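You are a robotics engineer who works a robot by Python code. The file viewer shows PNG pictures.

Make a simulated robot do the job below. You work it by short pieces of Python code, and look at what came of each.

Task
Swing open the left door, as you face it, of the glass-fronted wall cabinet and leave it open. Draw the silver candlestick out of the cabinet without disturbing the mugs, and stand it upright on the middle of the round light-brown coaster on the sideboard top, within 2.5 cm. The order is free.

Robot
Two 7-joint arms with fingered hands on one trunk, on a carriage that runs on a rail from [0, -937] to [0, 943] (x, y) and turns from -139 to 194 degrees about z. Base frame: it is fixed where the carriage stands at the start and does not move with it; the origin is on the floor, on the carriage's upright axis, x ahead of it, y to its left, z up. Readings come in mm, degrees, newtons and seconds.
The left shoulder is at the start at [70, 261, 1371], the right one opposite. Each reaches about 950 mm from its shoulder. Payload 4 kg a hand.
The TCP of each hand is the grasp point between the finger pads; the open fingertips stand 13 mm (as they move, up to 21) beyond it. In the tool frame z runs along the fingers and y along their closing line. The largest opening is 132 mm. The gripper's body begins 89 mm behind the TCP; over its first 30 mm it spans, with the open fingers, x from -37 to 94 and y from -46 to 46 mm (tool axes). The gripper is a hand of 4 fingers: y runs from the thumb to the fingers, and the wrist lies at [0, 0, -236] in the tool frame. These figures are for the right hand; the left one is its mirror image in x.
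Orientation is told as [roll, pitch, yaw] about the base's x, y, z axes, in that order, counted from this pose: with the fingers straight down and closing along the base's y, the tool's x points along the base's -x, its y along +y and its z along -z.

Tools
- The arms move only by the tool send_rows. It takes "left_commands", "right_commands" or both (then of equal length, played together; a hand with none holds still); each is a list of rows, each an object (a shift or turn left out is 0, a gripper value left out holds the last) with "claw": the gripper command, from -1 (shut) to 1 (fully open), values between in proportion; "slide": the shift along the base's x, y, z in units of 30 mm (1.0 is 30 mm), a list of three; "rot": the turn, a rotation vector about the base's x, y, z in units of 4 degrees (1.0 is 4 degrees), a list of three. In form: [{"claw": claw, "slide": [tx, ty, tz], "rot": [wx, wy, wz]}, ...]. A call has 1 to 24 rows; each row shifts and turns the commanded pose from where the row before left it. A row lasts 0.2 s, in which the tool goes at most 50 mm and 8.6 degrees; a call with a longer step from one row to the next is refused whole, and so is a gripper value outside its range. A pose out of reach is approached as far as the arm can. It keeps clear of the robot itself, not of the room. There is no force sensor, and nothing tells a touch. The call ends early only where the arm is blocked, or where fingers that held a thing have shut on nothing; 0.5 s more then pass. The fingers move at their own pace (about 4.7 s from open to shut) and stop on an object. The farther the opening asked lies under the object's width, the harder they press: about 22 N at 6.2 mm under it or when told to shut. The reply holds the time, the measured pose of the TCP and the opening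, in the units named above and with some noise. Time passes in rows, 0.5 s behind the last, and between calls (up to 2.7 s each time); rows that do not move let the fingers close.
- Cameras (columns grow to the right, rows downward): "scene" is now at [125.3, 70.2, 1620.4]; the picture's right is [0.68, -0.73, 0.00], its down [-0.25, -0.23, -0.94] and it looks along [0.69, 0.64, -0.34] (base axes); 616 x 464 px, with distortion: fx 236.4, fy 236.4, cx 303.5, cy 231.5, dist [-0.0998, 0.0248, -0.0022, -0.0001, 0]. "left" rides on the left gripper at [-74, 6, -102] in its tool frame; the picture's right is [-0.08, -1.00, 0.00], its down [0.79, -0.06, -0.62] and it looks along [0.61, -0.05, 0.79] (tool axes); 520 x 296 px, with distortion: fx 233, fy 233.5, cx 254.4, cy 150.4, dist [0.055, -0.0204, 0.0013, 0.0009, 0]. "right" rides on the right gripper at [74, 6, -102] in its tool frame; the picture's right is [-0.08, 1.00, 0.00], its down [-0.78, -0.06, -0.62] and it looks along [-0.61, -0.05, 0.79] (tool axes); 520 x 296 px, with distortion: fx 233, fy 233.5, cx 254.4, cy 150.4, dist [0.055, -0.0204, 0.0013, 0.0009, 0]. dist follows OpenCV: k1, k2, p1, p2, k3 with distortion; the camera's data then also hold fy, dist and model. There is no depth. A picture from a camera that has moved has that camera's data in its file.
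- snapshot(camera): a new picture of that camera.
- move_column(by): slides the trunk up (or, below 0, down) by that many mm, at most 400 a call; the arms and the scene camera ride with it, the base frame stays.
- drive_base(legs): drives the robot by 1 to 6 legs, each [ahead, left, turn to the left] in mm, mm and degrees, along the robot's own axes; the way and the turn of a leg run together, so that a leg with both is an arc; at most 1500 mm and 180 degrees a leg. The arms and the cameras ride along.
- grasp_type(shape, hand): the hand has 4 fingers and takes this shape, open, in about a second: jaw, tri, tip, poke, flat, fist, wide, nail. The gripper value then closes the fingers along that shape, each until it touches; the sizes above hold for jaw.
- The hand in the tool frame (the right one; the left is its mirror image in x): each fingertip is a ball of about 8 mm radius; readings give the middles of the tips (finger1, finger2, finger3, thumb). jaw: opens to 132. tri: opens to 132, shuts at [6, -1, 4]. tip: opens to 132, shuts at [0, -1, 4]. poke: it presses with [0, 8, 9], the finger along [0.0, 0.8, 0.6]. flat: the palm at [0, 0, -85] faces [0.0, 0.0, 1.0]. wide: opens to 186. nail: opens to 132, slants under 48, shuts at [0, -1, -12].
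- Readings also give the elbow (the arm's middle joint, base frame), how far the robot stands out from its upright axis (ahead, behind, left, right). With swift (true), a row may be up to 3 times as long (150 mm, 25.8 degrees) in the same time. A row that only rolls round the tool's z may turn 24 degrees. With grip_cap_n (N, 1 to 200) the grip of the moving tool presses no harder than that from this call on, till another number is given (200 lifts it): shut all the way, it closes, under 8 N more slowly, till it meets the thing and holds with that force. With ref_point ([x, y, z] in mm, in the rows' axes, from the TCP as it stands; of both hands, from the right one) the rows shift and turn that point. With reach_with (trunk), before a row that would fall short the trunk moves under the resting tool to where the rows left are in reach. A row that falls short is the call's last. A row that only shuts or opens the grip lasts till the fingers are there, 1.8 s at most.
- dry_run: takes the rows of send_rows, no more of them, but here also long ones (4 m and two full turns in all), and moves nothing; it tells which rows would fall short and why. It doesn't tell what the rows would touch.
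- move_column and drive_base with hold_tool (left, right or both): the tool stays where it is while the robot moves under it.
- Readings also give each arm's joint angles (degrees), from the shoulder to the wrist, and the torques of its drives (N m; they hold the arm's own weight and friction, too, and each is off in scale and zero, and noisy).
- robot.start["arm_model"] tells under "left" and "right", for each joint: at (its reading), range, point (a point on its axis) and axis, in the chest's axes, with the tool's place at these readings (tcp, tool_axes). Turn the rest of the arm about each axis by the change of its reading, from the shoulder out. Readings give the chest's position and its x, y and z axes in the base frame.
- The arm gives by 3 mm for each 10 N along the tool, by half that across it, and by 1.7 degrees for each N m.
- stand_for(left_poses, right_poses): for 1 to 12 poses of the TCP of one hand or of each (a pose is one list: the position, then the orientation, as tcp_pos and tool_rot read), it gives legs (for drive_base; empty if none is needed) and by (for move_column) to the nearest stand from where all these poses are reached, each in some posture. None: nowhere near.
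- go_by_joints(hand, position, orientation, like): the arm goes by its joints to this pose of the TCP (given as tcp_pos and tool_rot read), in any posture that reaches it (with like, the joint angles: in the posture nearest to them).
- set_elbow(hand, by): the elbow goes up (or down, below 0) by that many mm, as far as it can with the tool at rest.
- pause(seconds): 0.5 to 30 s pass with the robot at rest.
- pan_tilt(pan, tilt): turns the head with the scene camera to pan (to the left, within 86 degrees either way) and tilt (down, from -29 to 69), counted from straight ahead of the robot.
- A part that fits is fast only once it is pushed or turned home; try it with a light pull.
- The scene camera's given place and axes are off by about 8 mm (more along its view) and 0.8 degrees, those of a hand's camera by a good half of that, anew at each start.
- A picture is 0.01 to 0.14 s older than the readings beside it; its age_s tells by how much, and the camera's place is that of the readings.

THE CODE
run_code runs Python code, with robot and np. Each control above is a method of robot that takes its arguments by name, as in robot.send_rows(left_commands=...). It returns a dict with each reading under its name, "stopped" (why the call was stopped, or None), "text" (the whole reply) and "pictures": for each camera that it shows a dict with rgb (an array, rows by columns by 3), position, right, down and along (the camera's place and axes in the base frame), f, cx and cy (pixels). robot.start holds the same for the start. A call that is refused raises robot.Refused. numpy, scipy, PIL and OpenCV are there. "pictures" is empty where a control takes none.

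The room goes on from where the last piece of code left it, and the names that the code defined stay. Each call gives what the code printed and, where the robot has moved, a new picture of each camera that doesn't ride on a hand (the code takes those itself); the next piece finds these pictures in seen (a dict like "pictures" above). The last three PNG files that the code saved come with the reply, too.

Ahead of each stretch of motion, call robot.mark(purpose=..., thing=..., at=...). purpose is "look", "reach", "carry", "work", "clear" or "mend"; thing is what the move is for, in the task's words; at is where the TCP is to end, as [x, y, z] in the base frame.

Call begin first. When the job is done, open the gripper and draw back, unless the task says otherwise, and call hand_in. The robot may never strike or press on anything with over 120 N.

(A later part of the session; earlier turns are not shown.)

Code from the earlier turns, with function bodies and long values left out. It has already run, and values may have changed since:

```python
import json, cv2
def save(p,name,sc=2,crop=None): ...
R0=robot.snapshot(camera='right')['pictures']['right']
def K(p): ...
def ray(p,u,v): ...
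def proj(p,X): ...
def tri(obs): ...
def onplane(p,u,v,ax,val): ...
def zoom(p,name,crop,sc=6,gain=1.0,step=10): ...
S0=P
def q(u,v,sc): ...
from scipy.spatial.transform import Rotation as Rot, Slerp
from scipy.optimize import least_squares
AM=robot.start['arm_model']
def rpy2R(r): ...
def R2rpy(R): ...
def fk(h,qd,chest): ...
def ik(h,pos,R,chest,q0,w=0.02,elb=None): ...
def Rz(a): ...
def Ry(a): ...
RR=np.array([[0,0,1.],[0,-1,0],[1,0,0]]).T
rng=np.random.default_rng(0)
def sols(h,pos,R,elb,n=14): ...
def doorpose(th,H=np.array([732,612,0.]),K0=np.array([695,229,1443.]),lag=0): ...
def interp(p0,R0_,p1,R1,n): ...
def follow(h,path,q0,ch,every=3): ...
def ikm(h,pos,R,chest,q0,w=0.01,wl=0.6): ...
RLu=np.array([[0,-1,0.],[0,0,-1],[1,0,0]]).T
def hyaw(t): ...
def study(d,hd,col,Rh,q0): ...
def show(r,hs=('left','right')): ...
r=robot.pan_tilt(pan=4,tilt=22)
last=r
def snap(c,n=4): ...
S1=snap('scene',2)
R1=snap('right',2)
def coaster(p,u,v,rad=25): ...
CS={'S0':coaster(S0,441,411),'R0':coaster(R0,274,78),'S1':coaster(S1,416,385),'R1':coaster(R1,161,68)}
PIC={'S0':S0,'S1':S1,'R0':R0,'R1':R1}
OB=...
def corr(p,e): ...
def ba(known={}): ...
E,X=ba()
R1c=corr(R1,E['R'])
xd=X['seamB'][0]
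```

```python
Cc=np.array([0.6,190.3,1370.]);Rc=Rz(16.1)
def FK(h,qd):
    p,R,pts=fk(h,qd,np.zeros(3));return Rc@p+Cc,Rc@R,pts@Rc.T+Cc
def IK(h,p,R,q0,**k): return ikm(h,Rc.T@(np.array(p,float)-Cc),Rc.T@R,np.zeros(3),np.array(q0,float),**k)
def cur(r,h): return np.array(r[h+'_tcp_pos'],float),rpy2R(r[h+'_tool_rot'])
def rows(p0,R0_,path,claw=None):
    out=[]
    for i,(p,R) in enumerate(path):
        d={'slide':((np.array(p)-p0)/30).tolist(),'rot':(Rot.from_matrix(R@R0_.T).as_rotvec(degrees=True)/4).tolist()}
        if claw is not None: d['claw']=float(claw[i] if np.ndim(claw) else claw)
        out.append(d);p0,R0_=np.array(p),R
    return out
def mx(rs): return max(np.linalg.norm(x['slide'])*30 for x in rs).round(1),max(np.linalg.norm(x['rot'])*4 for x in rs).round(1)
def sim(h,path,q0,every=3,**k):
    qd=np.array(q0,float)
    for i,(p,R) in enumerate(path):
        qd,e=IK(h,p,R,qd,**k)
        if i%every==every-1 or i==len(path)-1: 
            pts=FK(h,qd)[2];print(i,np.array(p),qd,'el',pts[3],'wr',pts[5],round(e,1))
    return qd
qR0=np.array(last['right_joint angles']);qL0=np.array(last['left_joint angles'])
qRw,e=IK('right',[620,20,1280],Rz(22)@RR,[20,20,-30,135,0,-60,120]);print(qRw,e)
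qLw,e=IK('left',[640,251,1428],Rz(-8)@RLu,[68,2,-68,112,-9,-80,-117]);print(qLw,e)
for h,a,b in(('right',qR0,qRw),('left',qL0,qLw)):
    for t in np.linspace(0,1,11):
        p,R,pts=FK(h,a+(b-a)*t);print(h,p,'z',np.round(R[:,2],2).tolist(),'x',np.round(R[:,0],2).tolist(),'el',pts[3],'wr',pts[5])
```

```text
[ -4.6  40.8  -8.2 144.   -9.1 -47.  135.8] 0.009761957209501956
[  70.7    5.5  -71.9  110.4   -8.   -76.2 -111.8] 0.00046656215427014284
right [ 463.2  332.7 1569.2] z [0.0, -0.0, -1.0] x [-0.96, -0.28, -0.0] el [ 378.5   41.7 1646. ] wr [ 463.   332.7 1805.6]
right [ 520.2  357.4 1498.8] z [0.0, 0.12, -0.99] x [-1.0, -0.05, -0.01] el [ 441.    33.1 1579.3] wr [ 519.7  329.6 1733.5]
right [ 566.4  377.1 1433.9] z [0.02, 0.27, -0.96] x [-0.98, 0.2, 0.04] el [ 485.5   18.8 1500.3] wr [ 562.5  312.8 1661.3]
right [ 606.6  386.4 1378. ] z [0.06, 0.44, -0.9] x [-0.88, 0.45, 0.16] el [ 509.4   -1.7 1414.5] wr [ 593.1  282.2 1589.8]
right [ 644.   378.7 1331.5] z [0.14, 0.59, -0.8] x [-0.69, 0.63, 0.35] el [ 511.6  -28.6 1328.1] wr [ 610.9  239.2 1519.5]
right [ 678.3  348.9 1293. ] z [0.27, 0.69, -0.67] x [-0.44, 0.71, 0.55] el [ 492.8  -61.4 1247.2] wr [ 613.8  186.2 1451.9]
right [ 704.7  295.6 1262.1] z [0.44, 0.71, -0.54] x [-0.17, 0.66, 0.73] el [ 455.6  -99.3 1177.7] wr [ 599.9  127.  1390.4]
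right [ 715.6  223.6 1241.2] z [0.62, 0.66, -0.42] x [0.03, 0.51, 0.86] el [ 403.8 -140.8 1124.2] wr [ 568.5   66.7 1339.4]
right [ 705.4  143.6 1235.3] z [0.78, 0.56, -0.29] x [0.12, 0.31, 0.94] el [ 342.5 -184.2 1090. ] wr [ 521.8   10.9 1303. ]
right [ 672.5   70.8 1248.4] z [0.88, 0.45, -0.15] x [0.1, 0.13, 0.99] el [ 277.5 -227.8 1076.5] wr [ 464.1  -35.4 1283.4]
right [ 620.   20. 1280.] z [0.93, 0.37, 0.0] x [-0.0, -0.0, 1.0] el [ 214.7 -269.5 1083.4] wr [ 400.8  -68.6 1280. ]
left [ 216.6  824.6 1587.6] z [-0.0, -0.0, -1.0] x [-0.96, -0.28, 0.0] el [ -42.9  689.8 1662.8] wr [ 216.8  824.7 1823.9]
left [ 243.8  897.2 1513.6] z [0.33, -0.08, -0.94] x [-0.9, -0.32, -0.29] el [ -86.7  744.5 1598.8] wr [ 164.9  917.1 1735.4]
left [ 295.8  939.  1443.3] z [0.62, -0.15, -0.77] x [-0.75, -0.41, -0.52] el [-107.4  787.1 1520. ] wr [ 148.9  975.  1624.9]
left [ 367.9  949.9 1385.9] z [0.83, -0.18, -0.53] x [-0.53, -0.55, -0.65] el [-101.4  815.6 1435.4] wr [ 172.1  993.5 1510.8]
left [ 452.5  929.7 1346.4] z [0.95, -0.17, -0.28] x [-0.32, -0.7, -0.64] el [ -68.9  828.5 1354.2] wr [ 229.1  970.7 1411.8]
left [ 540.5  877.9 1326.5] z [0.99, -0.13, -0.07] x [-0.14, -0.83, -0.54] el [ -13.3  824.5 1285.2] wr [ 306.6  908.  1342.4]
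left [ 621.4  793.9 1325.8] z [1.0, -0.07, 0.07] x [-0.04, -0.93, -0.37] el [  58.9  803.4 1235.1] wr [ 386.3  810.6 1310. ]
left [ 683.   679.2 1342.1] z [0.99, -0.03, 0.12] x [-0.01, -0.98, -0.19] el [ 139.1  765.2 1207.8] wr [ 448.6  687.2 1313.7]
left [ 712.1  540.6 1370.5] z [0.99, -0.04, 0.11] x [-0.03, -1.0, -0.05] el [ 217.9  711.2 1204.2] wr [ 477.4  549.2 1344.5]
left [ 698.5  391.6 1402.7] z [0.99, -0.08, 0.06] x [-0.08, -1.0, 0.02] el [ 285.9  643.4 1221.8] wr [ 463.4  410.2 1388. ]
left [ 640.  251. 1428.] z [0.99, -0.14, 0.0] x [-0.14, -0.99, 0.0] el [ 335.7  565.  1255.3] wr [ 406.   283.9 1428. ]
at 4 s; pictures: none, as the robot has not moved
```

```python
from scipy.interpolate import CubicSpline
from scipy.spatial.transform import RotationSpline
def spline(ts,ps,Rs,n,ease=0.5):
    cs=CubicSpline(ts,np.array(ps,float),bc_type='natural');rs=RotationSpline(ts,Rot.from_matrix(Rs))
    u=np.linspace(0,1,n+1)[1:];u=(1-ease)*u+ease*(3*u**2-2*u**3)
    return [(cs(t),rs(t).as_matrix()) for t in u]
H=np.array([757,648,0.]);K0=np.array([724,239,1428.])
def dp(t): return H+Rz(-t)@(K0-H),Rz(hyaw(t))@RLu
pL,RLc=cur(last,'left');pR,RRc=cur(last,'right')
Lend=(np.array([640,251,1428.]),Rz(-8)@RLu)
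V={'direct':spline([0,1],[pL,Lend[0]],[RLc,Lend[1]],14),
'bow':spline([0,.5,1],[pL,[490,640,1440],Lend[0]],[RLc,Rz(-30)@Ry(12)@RLu,Lend[1]],14),
'bow2':spline([0,.5,1],[pL,[490,700,1400],Lend[0]],[RLc,Rz(-30)@Ry(8)@RLu,Lend[1]],14)}
for k,v in V.items():
    print(k,robot.dry_run(left_commands=rows(pL,RLc,v+[dp(t) for t in range(0,91,10)]))['text'][:700])
Rend=(np.array([620,-30,1290.]),Rz(22)@RR)
Rmid=FK('right',(qR0+qRw)/2)[1]
VR=spline([0,.5,1],[pR,[540,140,1400],Rend[0]],[RRc,Rmid,Rend[1]],14)
rest=[(np.array(p,float),Rz(a)@RR) for p,a in(([630,200,1380],25),([680,354,1430],25),([864,440,1430],25),([660,345,1445],25),([660,200,1200],22),([736,61,940],15))]
print(robot.dry_run(right_commands=rows(pR,RRc,VR+rest))['text'][:900])
sim('right',VR+rest,qR0,1)
sim('left',V['bow2'],qL0,1)
```

```text
direct left hand would fall short: row 12, 13, 14, 15, 16, 17 (row 12: joint 1, 2 at its end (1 is at the shoulder); short by 45.0 mm and 6.0 degrees; another posture of the arm reaches the last pose; with reach_with the robot looks for a place from which the rows are in reach)
left fingertips at the last pose, as now bent (base frame): [[372.0, 680.0, 1353.0], [349.0, 677.0, 1353.0], [326.0, 673.0, 1353.0], [349.0, 677.0, 1503.0]]
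bow left hand would fall short: row 12, 13, 14, 15, 16, 17, 20 (row 12: joint 1, 2 at its end (1 is at the shoulder); short by 27.0 mm and 1.0 degrees; another posture of the arm reaches the last pose; with reach_with the robot looks for a place from which the rows are in reach)
left fingertips at the last pose, as now bent (base frame): [[372.0, 680.0, 1353.0], [349.0, 677.0, 1353.0], [326.0, 673.0, 1353.0], [349.0, 677.0, 1503.0]]
bow2 left hand would fall short: row 8, 9, 10, 11, 12, 13, 14, 15, 16, 17, 18, 19, 20 (row 8: joint 1 at its end (1 is at the shoulder); short by 16.0 mm and 2.0 degrees; another posture of the arm reaches the last pose; with reach_with the robot looks for a place from which the rows are in reach)
left fingertips at the last pose, as now bent (base frame): [[372.0, 680.0, 1353.0], [349.0, 676.0, 1353.0], [326.0, 673.0, 1353.0], [349.0, 677.0, 1503.0]]
right hand would fall short: row 9, 10, 11, 12, 13, 14, 15, 16 (row 9: joint 4 at its end (1 is at the shoulder); short by 32.0 mm and 12.0 degrees; another posture of the arm reaches the last pose; with reach_with the robot looks for a place from which the rows are in reach)
right fingertips at the last pose, as now bent (base frame): [[759.0, -8.0, 962.0], [760.0, -8.0, 939.0], [760.0, -8.0, 916.0], [720.0, 135.0, 940.0]]
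0 [ 469.6  315.9 1554. ] [ 136.7    9.4  -84.7   72.8  134.6 -108.5   -7.9] el [ 391.9    0.3 1643.5] wr [ 474.9  298.4 1789.7] 0.0
1 [ 478.2  293.6 1533.4] [ 134.7   17.7  -84.3   83.   134.5 -101.4    2.8] el [ 410.2  -50.4 1628.6] wr [ 487.4  253.4 1766.1] 0.0
2 [ 488.4  267.2 1509. ] [131.5  27.2 -82.9  94.1 132.4 -93.9  15.3] el [ 425.9 -107.  1602.1] wr [ 497.2  200.2 1735.6] 0.0
3 [ 500.   237.5 1482.1] [127.6  37.4 -81.2 105.4 128.3 -86.1  28.8] el [ 432.9 -166.5 1566.1] wr [ 501.7  142.1 1698.4] 0.0
4 [ 512.7  205.6 1454.1] [123.2  48.1 -79.7 116.5 122.3 -78.2  42.6] el [ 427.1 -225.3 1523.6] wr [ 499.3   83.1 1655.7] 0.0
5 [ 526.1  172.8 1426.2] [118.1  58.9 -78.6 126.9 114.2 -69.9  56.1] el [ 406.8 -279.8 1478.6] wr [ 490.    27.  1608.8] 0.0
6 [ 540.  140. 1400.] [112.   69.7 -78.1 136.  103.4 -60.9  69.1] el [ 372.7 -326.7 1435.1] wr [ 475.5  -22.7 1558.9] 0.0
7 [ 554.   108.2 1376.4] [104.2  79.9 -78.9 143.4  88.8 -50.5  82.1] el [ 328.1 -363.1 1399.3] wr [ 458.3  -63.6 1507.5] 0.0
8 [ 567.8   78.1 1355.7] [ 159.3   85.2 -147.   144.    74.4  -33.9   93.5] el [ 282.9 -384.9 1406.1] wr [ 464.1  -98.4 1463.5] 19.7
9 [ 581.    50.1 1337.7] [ 25.8 101.8 -36.8 144.    9.3 -17.3 150.7] el [ 240.  -395.9 1433. ] wr [ 425.7 -113.3 1408.9] 0.0
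10 [ 593.2   24.8 1322.1] [ 61.5  97.8 -78.3 141.3 -14.5 -21.4 172. ] el [ 229.8 -403.9 1385.2] wr [ 414.1 -122.8 1366.9] 0.0
11 [ 604.     2.6 1309. ] [ 128.5  101.  -147.   141.3  -18.4  -27.9  172. ] el [ 217.4 -402.9 1315.5] wr [ 406.3 -125.4 1333.6] 0.9
12 [ 613.1  -15.9 1298.2] [ 129.5  105.6 -147.   142.3  -15.8  -30.3  172. ] el [ 195.1 -403.6 1296.5] wr [ 399.1 -138.3 1331.1] 25.0
13 [ 620.  -30. 1290.] [ 130.6  109.1 -147.   142.7  -13.4  -31.8  172. ] el [ 178.7 -402.3 1281.1] wr [ 395.  -148.8 1329.3] 42.7
14 [ 630.  200. 1380.] [ 68.6  48.3 -77.5 137.7 -10.7 -78.2 172. ] el [ 456.2 -218.4 1277.5] wr [ 415.8  100.1 1380. ] 0.0
15 [ 680.  354. 1430.] [ 70.1  18.8 -67.7 111.9  -8.3 -79.  158.7] el [ 496.9  -34.3 1258. ] wr [ 465.8  254.1 1430. ] 0.0
16 [ 864.  440. 1430.] [ 75.9   1.2 -61.1  59.4 -10.5 -44.1 156.7] el [ 485.9   79.1 1293.5] wr [ 649.8  340.1 1430. ] 0.0
17 [ 660.  345. 1445.] [ 59.4   8.9 -52.9 114.6 -13.4 -81.8 140.9] el [ 466.3   18.4 1196.9] wr [ 445.8  245.1 1445. ] 0.0
18 [ 660.  200. 1200.] [ 17.7  27.9 -43.3 119.5 -38.3 -50.8 154. ] el [ 303.3 -155.9 1053.7] wr [ 440.8  111.4 1200. ] 0.0
19 [736.  61. 940.] [  2.1  -3.7   5.3  79.2 -25.    9.6 110.8] el [177.5  -8.3 999.4] wr [507.7  -0.2 940. ] 0.0
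0 [ 241.9  821.7 1568.2] [  -0.9  137.2    3.8   59.9  -39.4  112.5 -102.6] el [ -40.   711.9 1644.4] wr [ 222.4  845.8 1802.5] 0.0
1 [ 275.9  816.1 1541.3] [ -2.5 131.7   6.   62.8 -33.9 106.3 -94. ] el [ -40.6  737.4 1618.6] wr [ 228.6  870.9 1766.2] 0.0
2 [ 316.   807.8 1510.2] [ -3.6 124.5   7.7  68.  -28.5  96.3 -85.6] el [ -46.2  765.5 1582.2] wr [ 233.6  895.3 1713.6] 0.0
3 [ 359.9  794.8 1477.5] [ -4.2 115.8   8.8  75.7 -24.2  82.4 -78.6] el [ -55.4  792.6 1534. ] wr [ 239.   909.5 1645. ] 0.0
4 [ 405.3  774.5 1446. ] [ -5.7 106.7   9.6  85.4 -20.8  65.2 -74.5] el [ -62.9  813.5 1478.5] wr [ 248.5  903.9 1566.6] 0.0
5 [ 449.5  743.9 1419.2] [-11.4 100.2  11.4  96.5 -14.2  44.9 -76.6] el [ -63.4  824.1 1434.3] wr [ 264.9  872.7 1491.1] 0.0
6 [ 490.  700. 1400.] [-27.3  98.9  20.9 110.2   5.9  22.4 -94.1] el [ -50.9  828.4 1417.6] wr [ 287.3  817.  1432.9] 0.0
7 [ 525.   641.7 1390.5] [ -66.    99.7   64.   124.5   55.3    0.3 -141.4] el [ -20.2  833.3 1394.3] wr [ 313.6  755.9 1410. ] 14.3
8 [ 554.4  572.6 1389.4] [-66.  111.2  60.  113.2 -61.5 -10.8 -20.7] el [  48.8  827.  1420.9] wr [ 334.3  658.7 1390.6] 0.0
9 [ 578.9  498.3 1394.3] [-51.7 129.3  38.5 119.8 -38.2 -34.7 -32.3] el [ 122.7  784.5 1506.5] wr [ 354.1  570.9 1394. ] 0.0
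10 [ 599.3  424.1 1402.6] [-52.4 143.2  41.  122.6 -21.2 -48.6 -40.3] el [ 188.5  731.4 1540.7] wr [ 370.9  484.7 1403.8] 0.0
11 [ 616.2  355.4 1412.1] [-66.  147.   60.7 123.   -6.2 -56.3 -61.7] el [ 238.9  718.  1489.2] wr [ 381.5  420.3 1419.1] 13.4
12 [ 629.8  296.5 1421. ] [-66.  147.   64.6 123.6  -1.9 -53.8 -65.9] el [ 238.9  717.1 1491.1] wr [ 378.7  413.7 1440.7] 67.2
13 [ 640.  251. 1428.] [-66.  147.   66.8 123.9  -0.1 -52.1 -67.8] el [ 238.8  716.7 1492.2] wr [ 376.3  410.4 1452.5] 110.0
at 4 s; pictures: scene
```

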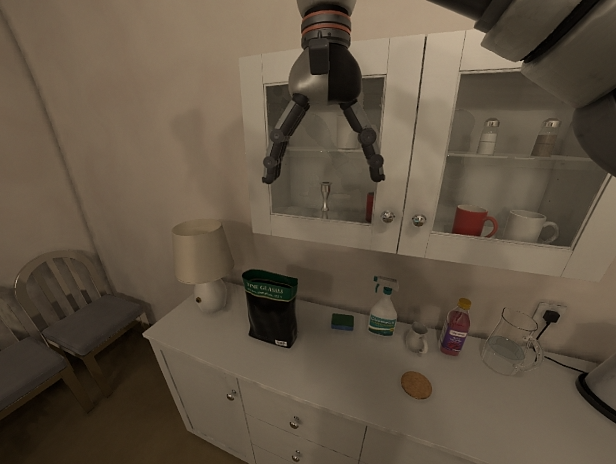

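```python
V={}
for nm,(a,b,ya) in {'A':([370,850,1400],[540,650,1330],-15),'B':([380,820,1400],[550,600,1340],-20),'C':([370,880,1380],[540,720,1300],-10)}.items():
    V[nm]=([0,.3,.6,1],[pL,a,b,Lend[0]],[RLc,FK('left',qL0+.42*(qLw-qL0))[1],Rz(ya)@Ry(-4)@RLu,Lend[1]])
    v=spline(*V[nm],14)
    print(nm,robot.dry_run(left_commands=rows(pL,RLc,v+[dp(t) for t in range(0,91,10)]))['text'][:330])
VRs={}
Rend=(np.array([630,50,1310.]),Rz(42)@RR)
for nm,(a,b) in {'A':([555,260,1400],[620,140,1310]),'B':([540,230,1430],[600,120,1340])}.items():
    VRs[nm]=([0,.35,.7,1],[pR,a,b,Rend[0]],[RRc,FK('right',qR0+.35*(qRw-qR0))[1],Rz(5)@FK('right',qR0+.7*(qRw-qR0))[1],Rend[1]])
    print(nm,robot.dry_run(right_commands=rows(pR,RRc,spline(*VRs[nm],14)+rest))['text'][:330])
sim('right',spline(*VRs['A'],14)+rest,qR0,1,wl=0.05,w=0.03)
sim('left',spline(*V['A'],14)+[dp(t) for t in range(0,91,10)],qL0,1,wl=0.05,w=0.03)
```

```text
A left hand would fall short: row 7, 8, 9, 10, 11, 12, 13, 14, 15, 16, 17, 18, 19, 20 (row 7: joint 3, 7 at its end (1 is at the shoulder); short by 54.0 mm and 9.0 degrees; another posture of the arm reaches the last pose; with reach_with the robot looks for a place from which the rows are in reach)
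left fingertips at the last po
B left hand would fall short: row 7, 8, 9, 10, 11, 12, 13, 14, 15, 16, 17, 18, 19 (row 7: joint 3 at its end (1 is at the shoulder); short by 77.0 mm and 12.0 degrees; another posture of the arm reaches the last pose; with reach_with the robot looks for a place from which the rows are in reach)
left fingertips at the last pose, as
C left hand would fall short: row 7, 8, 9, 10, 11, 12, 13, 14, 15, 16, 17, 18, 19, 20 (row 7: joint 3, 7 at its end (1 is at the shoulder); short by 45.0 mm and 8.0 degrees; another posture of the arm reaches the last pose; with reach_with the robot looks for a place from which the rows are in reach)
left fingertips at the last po
A right hand would fall short: row 12 (row 12: joint 7 at its end (1 is at the shoulder); short by 6.0 mm and 2.0 degrees; another posture of the arm reaches the last pose; with reach_with the robot looks for a place from which the rows are in reach)
right fingertips at the last pose, as now bent (base frame): [[759.0, -8.0, 963.0
B right hand would fall short: row 12 (row 12: joint 7 at its end (1 is at the shoulder); short by 7.0 mm and 3.0 degrees; another posture of the arm reaches the last pose; with reach_with the robot looks for a place from which the rows are in reach)
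right fingertips at the last pose, as now bent (base frame): [[759.0, -8.0, 963.0
0 [ 474.8  325.7 1547.2] [ 135.6    8.   -84.4   71.8  132.9 -108.4   -8.6] el [ 394.9   10.4 1638.9] wr [ 478.2  309.7 1783.1] 0.0
1 [ 490.   315.9 1517.9] [133.9  14.5 -86.6  80.8 132.7 -99.8  -0.5] el [ 411.7  -28.5 1626.9] wr [ 495.2  279.4 1751.4] 0.0
2 [ 508.   303.4 1483.7] [132.1  21.8 -89.3  90.5 130.9 -89.7   8.6] el [ 425.1  -72.6 1610.2] wr [ 511.3  242.9 1712.3] 0.0
3 [ 527.9  287.5 1447. ] [130.5  29.7 -92.8 100.6 127.3 -78.5  19.2] el [ 432.6 -120.5 1589.1] wr [ 524.4  200.6 1666.9] 0.0
4 [ 548.7  267.1 1410.5] [129.1  38.3 -97.2 110.8 121.2 -66.3  32.4] el [ 432.4 -171.5 1563.6] wr [ 532.3  152.5 1616.6] 0.0
5 [ 569.5  241.3 1377. ] [ 127.6   47.6 -102.6  121.   110.3  -53.8   50.3] el [ 423.3 -224.3 1531.7] wr [ 531.8  100.3 1562.9] 0.0
6 [ 588.9  211.1 1348.6] [ 123.3   57.4 -106.5  130.2   91.4  -44.1   74.4] el [ 409.  -273.4 1486.8] wr [ 522.1   50.8 1509. ] 0.0
7 [ 605.2  179.2 1326.9] [ 113.8   66.5 -106.1  136.4   67.3  -39.   100.2] el [ 390.1 -312.  1433.4] wr [ 506.6   10.2 1459.6] 0.0
8 [ 617.4  148.3 1312.7] [ 102.5   73.4 -103.6  139.    44.4  -35.2  122.9] el [ 365.7 -338.6 1392.3] wr [ 491.   -21.2 1418.4] 0.0
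9 [ 624.7  121.  1305.8] [  92.1   78.6 -100.7  138.7   23.7  -29.9  142. ] el [ 339.7 -357.4 1367.9] wr [ 479.3  -47.3 1385.8] 0.0
10 [ 628.3   97.7 1304.3] [ 82.3  82.6 -96.6 136.    1.8 -23.5 162.4] el [ 316.2 -370.8 1355.8] wr [ 471.1  -70.1 1359.6] 0.0
11 [ 629.6   78.1 1305.6] [ 31.2  82.7 -47.  134.  -10.6 -20.2 172. ] el [ 294.4 -378.3 1321.3] wr [ 464.8  -88.1 1338.4] 0.2
12 [ 630.    62.1 1307.9] [  2.9  76.7 -18.1 133.6 -13.9 -18.8 172. ] el [ 273.4 -377.8 1276.6] wr [ 459.3 -100.8 1321.7] 0.0
13 [ 630.   50. 1310.] [ -4.7  71.4  -9.8 133.4 -15.8 -18.1 172. ] el [ 257.6 -373.  1244. ] wr [ 454.3 -108.2 1310. ] 0.0
14 [ 630.  200. 1380.] [ 43.4  31.2 -47.5 137.4 -12.  -78.3 143.4] el [ 421.2 -140.4 1144.1] wr [ 415.8  100.  1380. ] 0.0
15 [ 680.  354. 1430.] [ 59.5  10.2 -54.5 110.8 -13.8 -77.5 143.8] el [ 467.8   10.8 1197.3] wr [ 465.8  254.1 1430. ] 0.0
16 [ 864.  440. 1430.] [ 73.4  -1.2 -54.8  58.9 -12.8 -43.6 151.5] el [ 478.4   91.4 1281. ] wr [ 649.7  340.1 1430. ] 0.0
17 [ 660.  345. 1445.] [ 60.6  10.3 -54.4 114.8 -12.6 -82.1 142.8] el [ 471.    11.4 1203.8] wr [ 445.8  245.1 1445. ] 0.0
18 [ 660.  200. 1200.] [ 25.7  36.1 -54.2 119.3 -39.5 -56.3 166. ] el [ 343.2 -189.9 1093.4] wr [ 440.8  111.4 1200. ] 0.0
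19 [736.  61. 940.] [  2.4  -4.6   6.9  78.1 -30.7  11.  115.4] el [ 178.1   -3.2 1000. ] wr [507.7  -0.2 940.1] 0.1
0 [ 236.4  836.6 1558.7] [   5.3  134.5    0.8   64.8  -40.7  105.8 -102.7] el [ -71.2  717.6 1633.1] wr [ 191.4  851.9 1790.2] 0.0
1 [ 263.8  849.5 1519.7] [ 14.5 123.2  -1.5  74.2 -41.7  91.5 -94.6] el [-110.8  754.8 1574.7] wr [ 158.5  878.2 1729.3] 0.0
2 [ 297.5  859.7 1475.4] [ 35.  110.8 -17.4  85.6 -44.8  73.1 -89. ] el [-146.5  785.5 1488.2] wr [ 130.3  896.7 1638.2] 0.0
3 [ 337.5  860.4 1430. ] [ 55.6 110.2 -50.5  98.4 -31.2  44.3 -98.7] el [-177.1  783.3 1446.3] wr [ 126.2  899.6 1528.3] 0.0
4 [ 384.2  842.2 1388.9] [  74.9  105.4  -79.4  109.   -10.8   22.3 -117. ] el [-169.1  795.4 1393.6] wr [ 154.7  882.  1428.6] 0.0
5 [ 436.5  799.5 1357. ] [ 119.   100.1 -126.4  118.6   18.1    7.3 -141.4] el [-132.7  809.9 1334.1] wr [ 204.4  844.  1362. ] 0.1
6 [ 488.8  736.2 1336.9] [ 139.6   93.4 -147.   123.6   64.2    5.6 -172. ] el [ -91.9  823.4 1349. ] wr [ 251.5  822.2 1340. ] 33.3
7 [ 534.9  660.  1329.9] [  19.7   60.8  -23.4  124.2   18.3  -15.  -134.7] el [  -4.4  792.6 1198.3] wr [ 307.1  720.5 1313.7] 0.1
8 [ 570.   579.4 1335.8] [  29.2   46.9  -31.4  126.4   13.7  -29.3 -133.4] el [  70.4  753.5 1150.2] wr [ 342.4  640.7 1319.4] 0.0
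9 [ 594.8  499.  1351.2] [  36.5   33.6  -38.8  126.9    5.8  -43.6 -132.7] el [ 144.9  701.4 1126.2] wr [ 365.8  555.8 1337.8] 0.0
10 [ 612.1  422.7 1371.6] [  43.1   21.5  -46.   124.8   -2.1  -56.  -132.8] el [ 211.5  643.3 1125.6] wr [ 381.3  472.3 1362.5] 0.0
11 [ 624.5  353.9 1393.1] [  48.8   10.9  -51.8  120.4   -8.2  -65.3 -132.8] el [ 263.   585.5 1140.6] wr [ 392.   396.1 1388.1] 0.0
12 [ 633.5  295.7 1412.6] [  53.4    2.   -55.7  114.7  -12.2  -71.3 -132.2] el [ 297.   534.4 1161.7] wr [ 400.   332.2 1410.6] 0.0
13 [ 640.  251. 1428.] [  56.7   -4.6  -57.9  109.1  -14.5  -74.4 -131.1] el [ 316.4  494.5 1181.2] wr [ 406.   283.9 1428. ] 0.0
14 [ 724.  239. 1428.] [  61.5   -8.1  -56.4   90.6  -13.2  -61.7 -128.4] el [ 333.6  476.6 1211.1] wr [ 490.   271.9 1428. ] 0.0
15 [ 653.5  250.9 1428. ] [  58.3    1.2  -56.5  109.9   -2.8  -63.9 -133. ] el [ 314.4  533.5 1189. ] wr [ 428.7  323.9 1428. ] 0.0
16 [ 586.1  275.  1428. ] [  56.3   11.9  -54.4  125.7    9.3  -62.5 -135.7] el [ 286.4  598.4 1179.9] wr [ 377.5  385.9 1428. ] 0.0
17 [ 523.9  310.3 1428. ] [  54.6   25.2  -49.8  137.5   24.8  -55.4 -138.3] el [ 240.5  674.1 1185.2] wr [ 337.7  455.8 1428. ] 0.0
18 [ 468.8  355.9 1428. ] [  54.5   44.2  -45.5  144.    45.4  -38.7 -143.4] el [ 161.2  762.1 1223.9] wr [ 310.7  531.5 1428. ] 0.0
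19 [ 422.5  410.4 1428. ] [  57.3   62.6  -39.8  144.    89.9  -24.1 -172. ] el [  71.5  817.3 1288.1] wr [ 300.7  605.2 1432.6] 9.7
20 [ 386.3  472.1 1428. ] [  46.4   -4.6   30.8  140.7  100.8 -115.  -172. ] el [ 276.2  527.1 1132.2] wr [ 271.6  681.4 1439.6] 17.6
21 [ 361.4  539.1 1428. ] [  47.4    5.    38.6  131.3  116.4 -115.  -172. ] el [ 258.1  590.3 1137.7] wr [ 266.4  754.5 1439.2] 22.3
22 [ 348.5  609.5 1428. ] [  48.2   14.1   41.9  120.1  127.  -115.  -172. ] el [ 234.9  645.  1149.9] wr [ 264.6  821.4 1442.4] 43.4
23 [ 348.  681. 1428.] [  49.1   21.2   42.7  108.6  134.  -115.  -172. ] el [ 214.   684.2 1165.2] wr [ 269.1  878.5 1441.7] 77.8
at 4 s; pictures: scene
```

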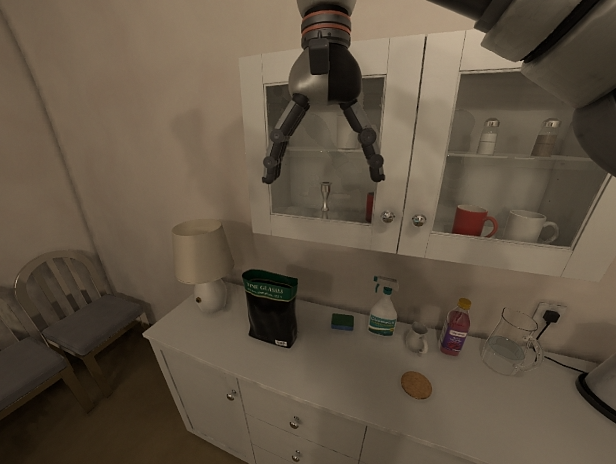

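```python
def lincheck(h,qa,qb):
    Ps=np.array([FK(h,qa+(qb-qa)*t)[0] for t in np.linspace(0,1,31)]);d=Ps[-1]-Ps[0];d/=np.linalg.norm(d)
    return 'dev',np.linalg.norm(np.cross(Ps-Ps[0],d),axis=1).max().round(),'sink',(min(Ps[0,2],Ps[-1,2])-Ps[:,2].min()).round(),'xmax',Ps[:,0].max().round()
for p,ya,pi in [([520,600,1380],-30,0),([520,520,1390],-35,0),([540,450,1390],-35,0),([560,420,1400],-32,3),([520,520,1400],-35,8)]:
    qv,e=IK('left',p,Rz(ya)@Ry(pi)@RLu,[72,48,-72,130,0,-25,-100],w=0.03,wl=0.05)
    print(p,ya,qv,round(e,2),FK('left',qv)[2][3],lincheck('left',qL0,qv))
def Rx(a): return Rot.from_euler('x',a,degrees=True).as_matrix()
for roll in(-25,25):
    Rend=(np.array([630,50,1310.]),Rz(42)@Rx(roll)@RR)
    w=([0,.35,.7,1],[pR,[555,250,1410],[615,130,1320],Rend[0]],[RRc,FK('right',qR0+.35*(qRw-qR0))[1]@Rz(roll*.3),Rz(5)@FK('right',qR0+.7*(qRw-qR0))[1]@Rz(roll*.8),Rend[1]])
    VRs[roll]=w
    print(roll,robot.dry_run(right_commands=rows(pR,RRc,spline(*w,14)+rest))['text'][:330])
```

```text
[520, 600, 1380] -30 [  61.1   76.2  -66.5  121.3    4.6    2.4 -102.7] 0.02 [   1.2  831.5 1324.4] ('dev', np.float64(139.0), 'sink', np.float64(0.0), 'xmax', np.float64(520.0))
[520, 520, 1390] -35 [  70.4   70.4  -75.2  126.4    4.1   -4.1 -101.6] 0.01 [  42.7  828.8 1326. ] ('dev', np.float64(164.0), 'sink', np.float64(1.0), 'xmax', np.float64(520.0))
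[540, 450, 1390] -35 [  71.9   59.8  -76.7  128.6    3.8  -16.7 -102.9] 0.01 [ 107.8  812.1 1310.4] ('dev', np.float64(192.0), 'sink', np.float64(8.0), 'xmax', np.float64(544.0))
[560, 420, 1400] -32 [  78.9   53.6  -80.7  129.1   10.   -27.7 -105.3] 0.01 [ 150.5  798.1 1327.6] ('dev', np.float64(197.0), 'sink', np.float64(0.0), 'xmax', np.float64(569.0))
[520, 520, 1400] -35 [ 108.2   71.3 -110.4  129.    23.3   -5.7 -110.1] 0.08 [  38.1  830.2 1405.7] ('dev', np.float64(147.0), 'sink', np.float64(0.0), 'xmax', np.float64(520.0))
-25 right hand would fall short: row 13 (row 13: joint 7 at its end (1 is at the shoulder); short by 9.0 mm and 4.0 degrees; another posture of the arm reaches the last pose; with reach_with the robot looks for a place from which the rows are in reach)
right fingertips at the last pose, as now bent (base frame): [[759.0, -8.0, 963.0
25 every row is in reach
right fingertips at the last pose, as now bent (base frame): [[760.0, -8.0, 963.0], [760.0, -8.0, 940.0], [760.0, -8.0, 917.0], [720.0, 135.0, 940.0]]
at 4 s; pictures: scene
```

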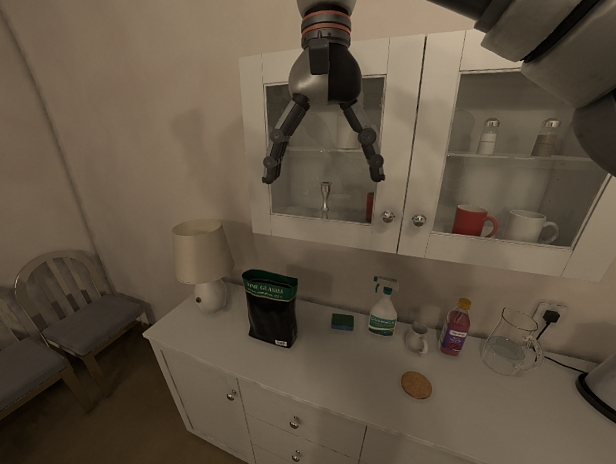

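```python
pv=[520,520,1400];Rv=Rz(-35)@Ry(2)@RLu
qv,e=IK('left',pv,Rv,[76,70,-78,127,8,-5,-101],w=0.03,wl=0.05);print(qv,e,lincheck('left',qL0,qv),R2rpy(Rv))
robot.mark(purpose='reach',thing='knob of the left door',at=[724,239,1428])
r=robot.go_by_joints(hand='left',position=pv,orientation=R2rpy(Rv).tolist(),like=qv.tolist());show(r);last=r
pL,RLc=cur(last,'left');pR,RRc=cur(last,'right')
v=spline([0,1],[pL,Lend[0]],[RLc,Lend[1]],5)
print(robot.dry_run(left_commands=rows(pL,RLc,v+[dp(t) for t in range(0,91,5)]))['text'][:500])
L1=snap('left',1);zoom(L1,'b.png',(0,0,520,296),3,1.2,20)
```

```text
[  82.3   71.4  -85.7  127.2    9.8   -4.8 -103.4] 0.01246291353139765 ('dev', np.float64(158.0), 'sink', np.float64(0.0), 'xmax', np.float64(520.0)) [-88.   0.  55.]
stopped None t 7.1
  left tcp_pos [519.7, 520.3, 1399.8]
  left tool_rot [-87.8, 0.0, 55.2]
  left grip_width 132.1
  left joint angles [-39.7, 118.9, 41.0, 114.6, -117.1, -12.8, 45.1]
  left joint torques [13.68, 9.3, 9.12, -3.39, 0.9, -0.72, 0.11]
  left elbow [46.0, 806.2, 1508.7]
  left fingertips [[-23.5, 74.3, 4.6], [-1.2, 73.8, 4.9], [23.4, 73.6, 4.5], [0.1, -76.2, 3.8]]
  right tcp_pos [463.1, 333.3, 1569.8]
  right tool_rot [0.0, -0.1, 16.2]
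  right grip_width 131.8
  right joint angles [137.0, 2.7, -82.7, 64.3, 132.0, -115.2, -15.4]
  right joint torques [15.47, 5.74, 4.36, -5.02, -0.72, 0.09, 0.11]
  right elbow [379.4, 42.1, 1644.5]
  right fingertips [[22.8, 73.2, 4.7], [0.1, 73.7, 5.1], [-22.5, 73.5, 5.2], [0.1, -75.7, 4.2]]
  robot x, y, heading [-1.9, 186.7, 16.0]
  chest position [0.7, 190.5, 1369.8]
  head pan, tilt [4.0, 22.0]
left hand would fall short: row 4, 5, 6, 7, 8, 9, 10 (row 4: joint 1, 2 at its end (1 is at the shoulder); short by 60.0 mm and 5.0 degrees; another posture of the arm reaches the last pose; with reach_with the robot looks for a place from which the rows are in reach)
left fingertips at the last pose, as now bent (base frame): [[372.0, 679.0, 1354.0], [349.0, 676.0, 1354.0], [326.0, 673.0, 1354.0], [349.0, 677.0, 1504.0]]
at 7 s; pictures: scene, b.png
```

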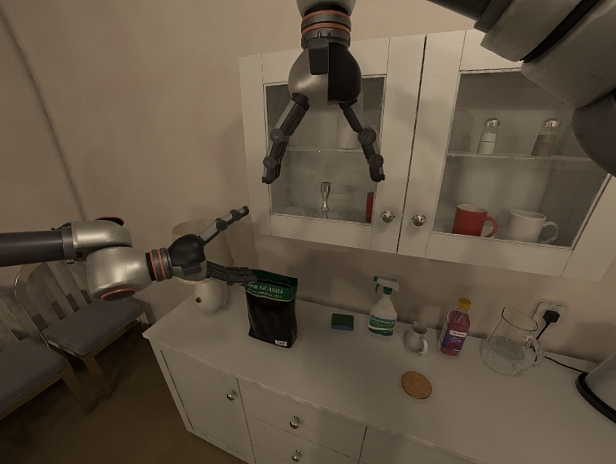

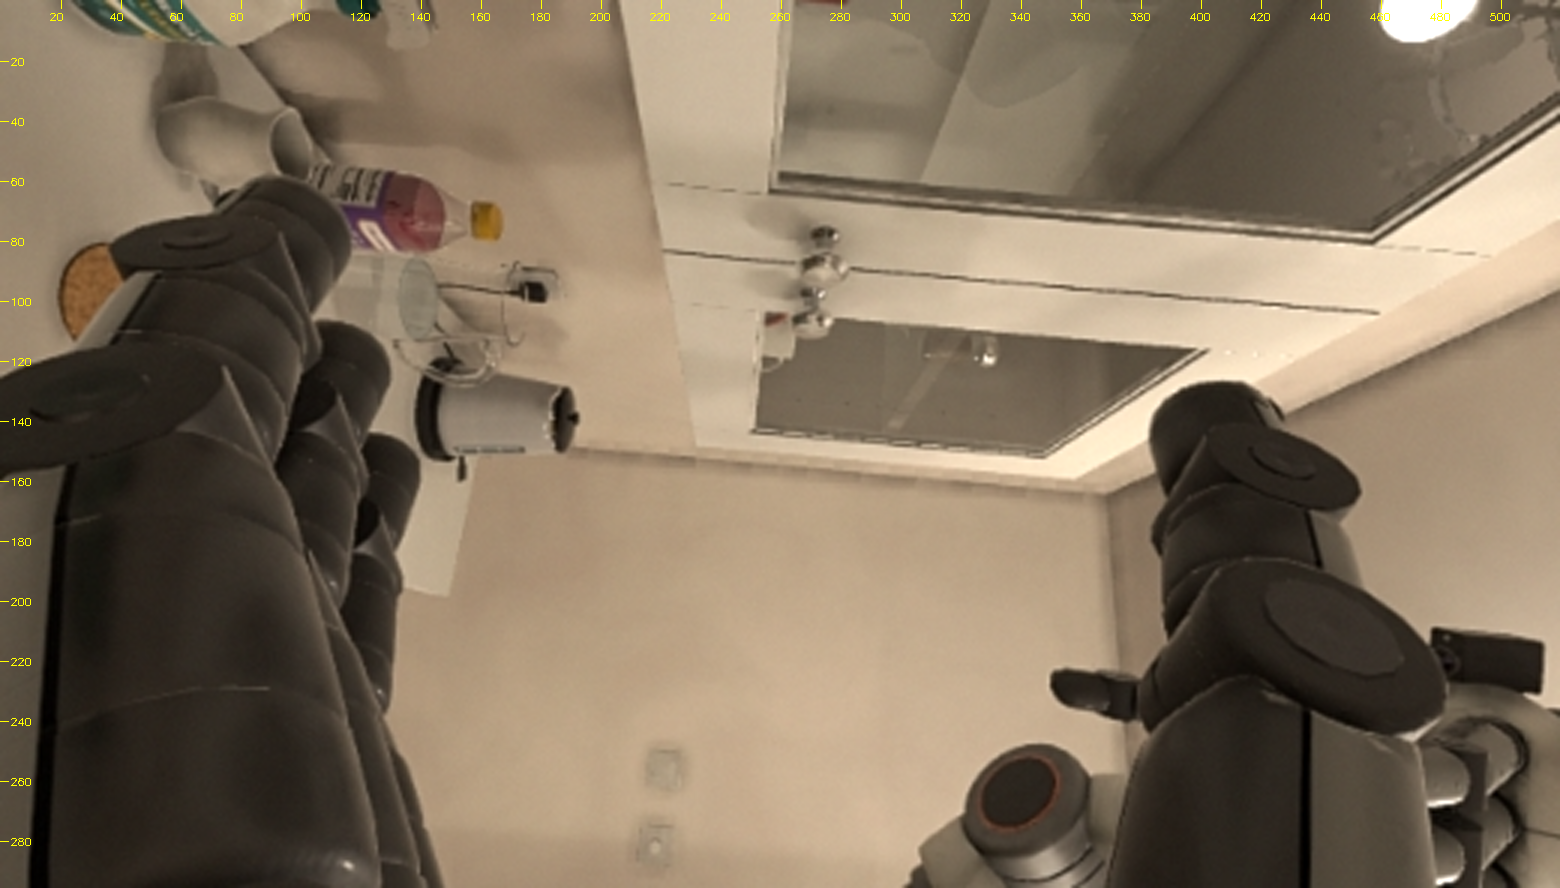

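```python
qL1=np.array(last['left_joint angles'])
print('taken',lincheck('left',qL0,qL1))
rg=np.array(AM['left']['range'])
for pe,Re in (([560,300,1428],Rz(-15)@RLu),([600,262,1428],Rz(-12)@RLu)):
    out=[]
    for i in range(60):
        qd,e=IK('left',pe,Re,rng.uniform(rg[:,0],rg[:,1]),w=0.003,wl=0.01)
        if e<1 and not any(np.abs(qd-o).max()<12 for o in out): out.append(qd)
    print(pe)
    for qd in sorted(out,key=lambda a:(a[5]>0,a[0])): print(qd,FK('left',qd)[2][3],[float(x) for x in lincheck('left',qL1,qd)[1::2]])
```

```text
taken ('dev', np.float64(236.0), 'sink', np.float64(13.0), 'xmax', np.float64(574.0))
[560, 300, 1428]
[  48.2    0.8  -50.6  129.9   -6.3  -79.4 -143. ] [ 280.6  523.1 1136.3] [139.0, 33.0, 582.0]
[  68.8   19.1  -70.6  130.7   -2.5  -76.6 -112.6] [ 296.9  645.6 1249. ] [146.0, 0.0, 579.0]
[  79.6   24.1  -81.   130.9   -1.6  -74.8 -100.1] [ 295.2  676.1 1310.8] [148.0, 0.0, 576.0]
[ 95.8  27.6 -96.9 131.   -1.  -72.1 -83.1] [ 285.1  694.9 1400.9] [147.0, 0.0, 571.0]
[ 135.7   17.8 -135.9  130.5   -3.7  -64.9  -38.5] [ 228.   624.2 1612.7] [131.0, 0.0, 560.0]
[ 147.2    8.5 -147.   130.    -6.1  -62.8  -20.9] [ 199.6  558.9 1667.4] [131.0, 0.0, 560.0]
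[  62.3   14.5  -40.3  128.  -164.    77.3   39.8] [ 296.9  624.2 1221.1] [107.0, 114.0, 587.0]
[  73.4   21.2  -51.2  127.6 -162.1   75.5   53.6] [ 297.6  664.5 1286.9] [93.0, 98.0, 586.0]
[  84.7   25.4  -62.4  127.3 -160.8   73.6   66. ] [ 292.9  686.3 1352.2] [83.0, 85.0, 585.0]
[ 104.4   27.4  -81.8  127.1 -159.5   70.2   85.9] [ 275.9  690.9 1459.9] [71.0, 70.0, 582.0]
[600, 262, 1428]
[  44.8  -11.9  -48.2  118.2  -14.7  -75.4 -150. ] [ 280.7  438.9 1129.3] [119.0, 89.0, 624.0]
[  65.9    8.1  -68.1  119.8   -6.9  -77.3 -117.4] [ 320.7  579.  1228.5] [120.0, 0.0, 624.0]
[ 114.5   16.9 -114.6  121.8    2.9  -71.1  -62.4] [ 297.2  631.7 1509.5] [127.0, 0.0, 605.0]
[ 136.4    7.3 -135.3  122.     3.9  -65.1  -35.1] [ 250.9  560.7 1624. ] [129.0, 0.0, 600.0]
[ 148.9   -3.4 -147.   121.8    2.6  -60.7  -15.1] [ 211.9  482.3 1674.1] [129.0, 0.0, 600.0]
[  93.8   17.8  -73.   118.  -164.    74.6   75.3] [ 320.   643.1 1403.3] [128.0, 104.0, 628.0]
at 7 s; pictures: none, as the robot has not moved
```

```python
def cl(w): return w/66.-1
def handpts(h,w=132):
    s=1 if h=='right' else -1;y=w/2+20
    P=[[x,yy,21] for x in(-32,32) for yy in(-y,y)]+[[s*100,yy,z] for yy in(-25,35) for z in(-85,-120)]+[[x,yy,-236] for x in(-60,60) for yy in(-60,60)]
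    return np.array(P,float)
path=spline(*VRs[25],24,ease=0.25)
rs=rows(pR,RRc,path,cl(80));print(mx(rs))
xm=max((handpts('right')@R.T+p)[:,0].max() for p,R in path);print('xmax',xm)
t=robot.dry_run(right_commands=rs)['text'];print(t[:200])
for p,R in path[::3]: 
    A=handpts('right',110)@R.T+p;print(p,A[A[:,0].argmax()])
```

```text
(np.float64(24.8), np.float64(12.2))
xmax 707.5160220071704
every row is in reach
right fingertips at the last pose, as now bent (base frame): [[684.0, -3.0, 1299.0], [678.0, 4.0, 1278.0], [672.0, 11.0, 1258.0], [587.0, 104.0, 1342.0]]
[ 472.1  326.4 1553.8] [ 545.5  266.6 1786.1]
[ 502.7  303.  1499.9] [ 575.1  301.2 1739.9]
[ 535.7  272.6 1442.4] [ 610.   196.5 1669.6]
[ 567.6  231.9 1389.4] [ 649.9  249.5 1391.9]
[ 594.5  182.7 1348. ] [ 674.4  160.3 1333.7]
[ 613.5  134.8 1321.9] [ 692.9  116.2 1342.7]
[ 623.6   96.2 1311.2] [ 699.    60.1 1321.2]
[ 628.2   66.4 1309.5] [ 700.5   23.3 1312.2]
at 7 s; pictures: scene
```

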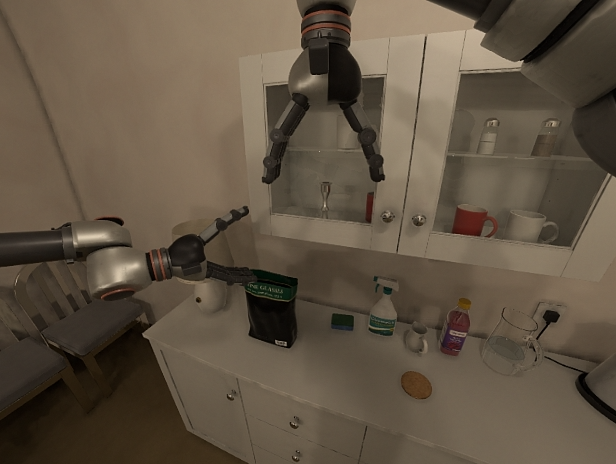

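```python
def resample(p0,R0_,dense,vmax=40,wmax=8,n=None,ease=0.0):
    P=[(p0,R0_)]+dense
    c=[0]+[max(np.linalg.norm(b[0]-a[0])/vmax,np.degrees(Rot.from_matrix(b[1]@a[1].T).magnitude())/wmax) for a,b in zip(P,P[1:])]
    c=np.cumsum(np.array(c)+1e-9)
    if n is None: n=int(np.ceil(c[-1]*(1+.5*ease)))
    u=np.linspace(0,1,n+1)[1:];u=((1-ease)*u+ease*(3*u**2-2*u**3))*c[-1];u=np.clip(u,c[0],c[-1])
    sl=Slerp(c,Rot.from_matrix([x[1] for x in P]));A=np.array([x[0] for x in P])
    return [(np.array([np.interp(t,c,A[:,k]) for k in range(3)]),sl(t).as_matrix()) for t in u]
path=resample(pR,RRc,spline(*VRs[25],200,0),40,8.3)
rs=rows(pR,RRc,path,cl(80));print(len(rs),mx(rs))
t=robot.dry_run(right_commands=rs[:24])['text'];print(t[:100])
assert len(rs)<=24 and t.startswith('every')
robot.mark(purpose='reach',thing='silver candlestick (waiting outside the swing of the left door)',at=path[-1][0].tolist())
r=robot.send_rows(right_commands=rs,left_commands=[{'claw':cl(60)}]*len(rs));show(r);last=r
R2=snap('right',1);zoom(R2,'b.png',(0,0,520,296),3,1.2,20)
```

```text
23 (np.float64(26.6), np.float64(8.3))
every row is in reach
right fingertips at the last pose, as now bent (base frame): [[685.0, -3.0, 12
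stopped None t 13.2
  left tcp_pos [521.4, 519.6, 1399.7]
  left tool_rot [-87.8, -0.1, 55.2]
  left grip_width 59.9
  left joint angles [-39.9, 118.9, 41.1, 114.6, -117.3, -12.7, 45.2]
  left joint torques [13.03, 8.18, 9.7, -3.17, 1.0, -0.65, 0.05]
  left elbow [50.0, 806.2, 1507.7]
  left fingertips [[-22.8, 37.8, 5.0], [-0.8, 37.6, 5.4], [23.5, 38.3, 5.4], [0.0, -40.8, 4.2]]
  right tcp_pos [630.4, 50.4, 1309.9]
  right tool_rot [-90.4, 65.0, 131.5]
  right grip_width 78.5
  right joint angles [-3.9, 61.5, -5.8, 138.2, 8.3, -24.1, 167.6]
  right joint torques [7.83, 12.85, 6.27, 2.75, -0.89, 0.55, 0.07]
  right elbow [248.9, -347.0, 1190.1]
  right fingertips [[22.5, 47.7, 5.6], [-0.7, 47.8, 4.9], [-23.0, 47.9, 5.9], [0.4, -48.8, 4.2]]
  robot x, y, heading [-2.0, 186.7, 16.0]
  chest position [0.7, 190.5, 1370.2]
  head pan, tilt [4.0, 22.0]
at 13 s; pictures: scene, b.png
```

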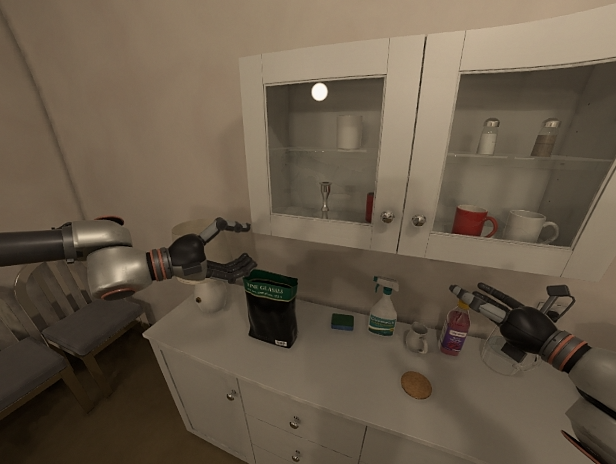

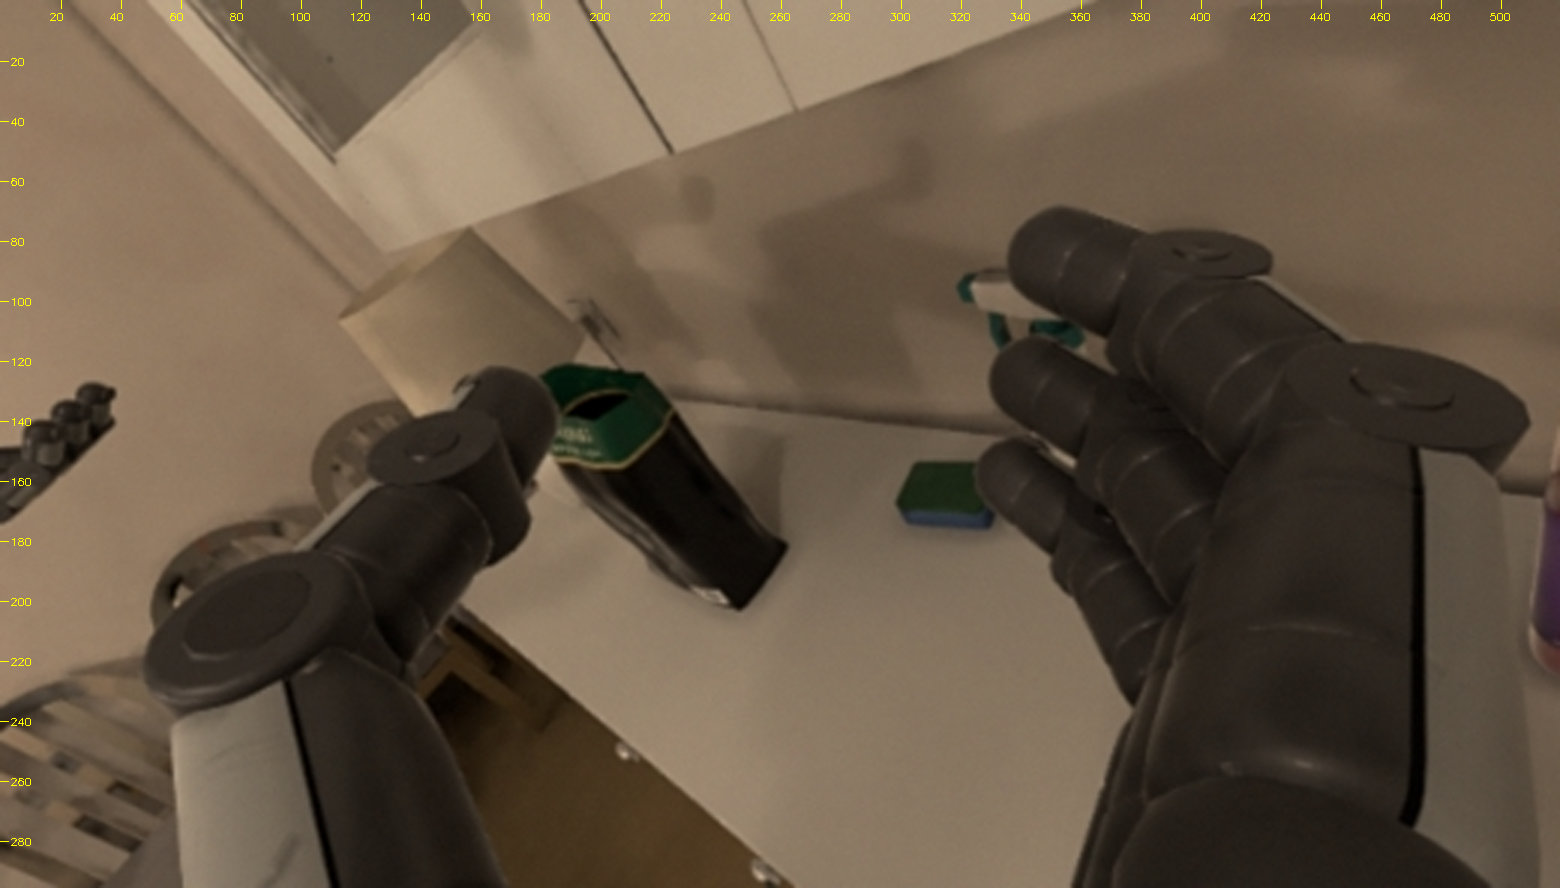

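```python
S2=seen['scene'];st2=last
pv=[585,280,1428];Rv=Rz(-14)@RLu
qv,e=IK('left',pv,Rv,[80,20,-81,125,-2,-75,-100],w=0.03,wl=0.05);print(qv,e,lincheck('left',qL1,qv),R2rpy(Rv))
robot.mark(purpose='reach',thing='knob of the left door',at=[724,239,1428])
r=robot.go_by_joints(hand='left',position=pv,orientation=R2rpy(Rv).tolist(),like=[round(float(x),1) for x in qv]);show(r,['left']);last=r
pL,RLc=cur(last,'left')
print(robot.dry_run(left_commands=rows(pL,RLc,[Lend]+[dp(t) for t in range(0,91,5)]))['text'][:500])
L2=snap('left',2);zoom(L2,'b.png',(0,0,520,296),3,1.2,20)
```

```text
[  79.9   19.6  -81.3  125.    -2.1  -74.5 -100.1] 0.00016207056506208108 ('dev', np.float64(133.0), 'sink', np.float64(0.0), 'xmax', np.float64(603.0)) [-90.   0.  76.]
stopped None t 19.3
  left tcp_pos [584.5, 279.9, 1428.5]
  left tool_rot [-89.8, -0.1, 76.0]
  left grip_width 60.1
  left joint angles [110.8, 22.0, -111.5, 125.4, 0.4, -69.4, -66.9]
  left joint torques [17.82, -0.21, 9.61, -2.16, -0.47, -0.44, 0.14]
  left elbow [286.7, 660.6, 1488.4]
  left fingertips [[-22.8, 37.8, 5.0], [-0.8, 37.6, 5.4], [23.5, 38.3, 5.4], [0.0, -40.8, 4.2]]
  robot x, y, heading [-1.9, 186.7, 16.0]
  chest position [0.6, 190.3, 1370.1]
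  head pan, tilt [4.0, 22.0]
every row is in reach
left fingertips at the last pose, as now bent (base frame): [[372.0, 679.0, 1389.0], [349.0, 676.0, 1390.0], [326.0, 673.0, 1390.0], [349.0, 677.0, 1468.0]]
at 19 s; pictures: scene, b.png
```

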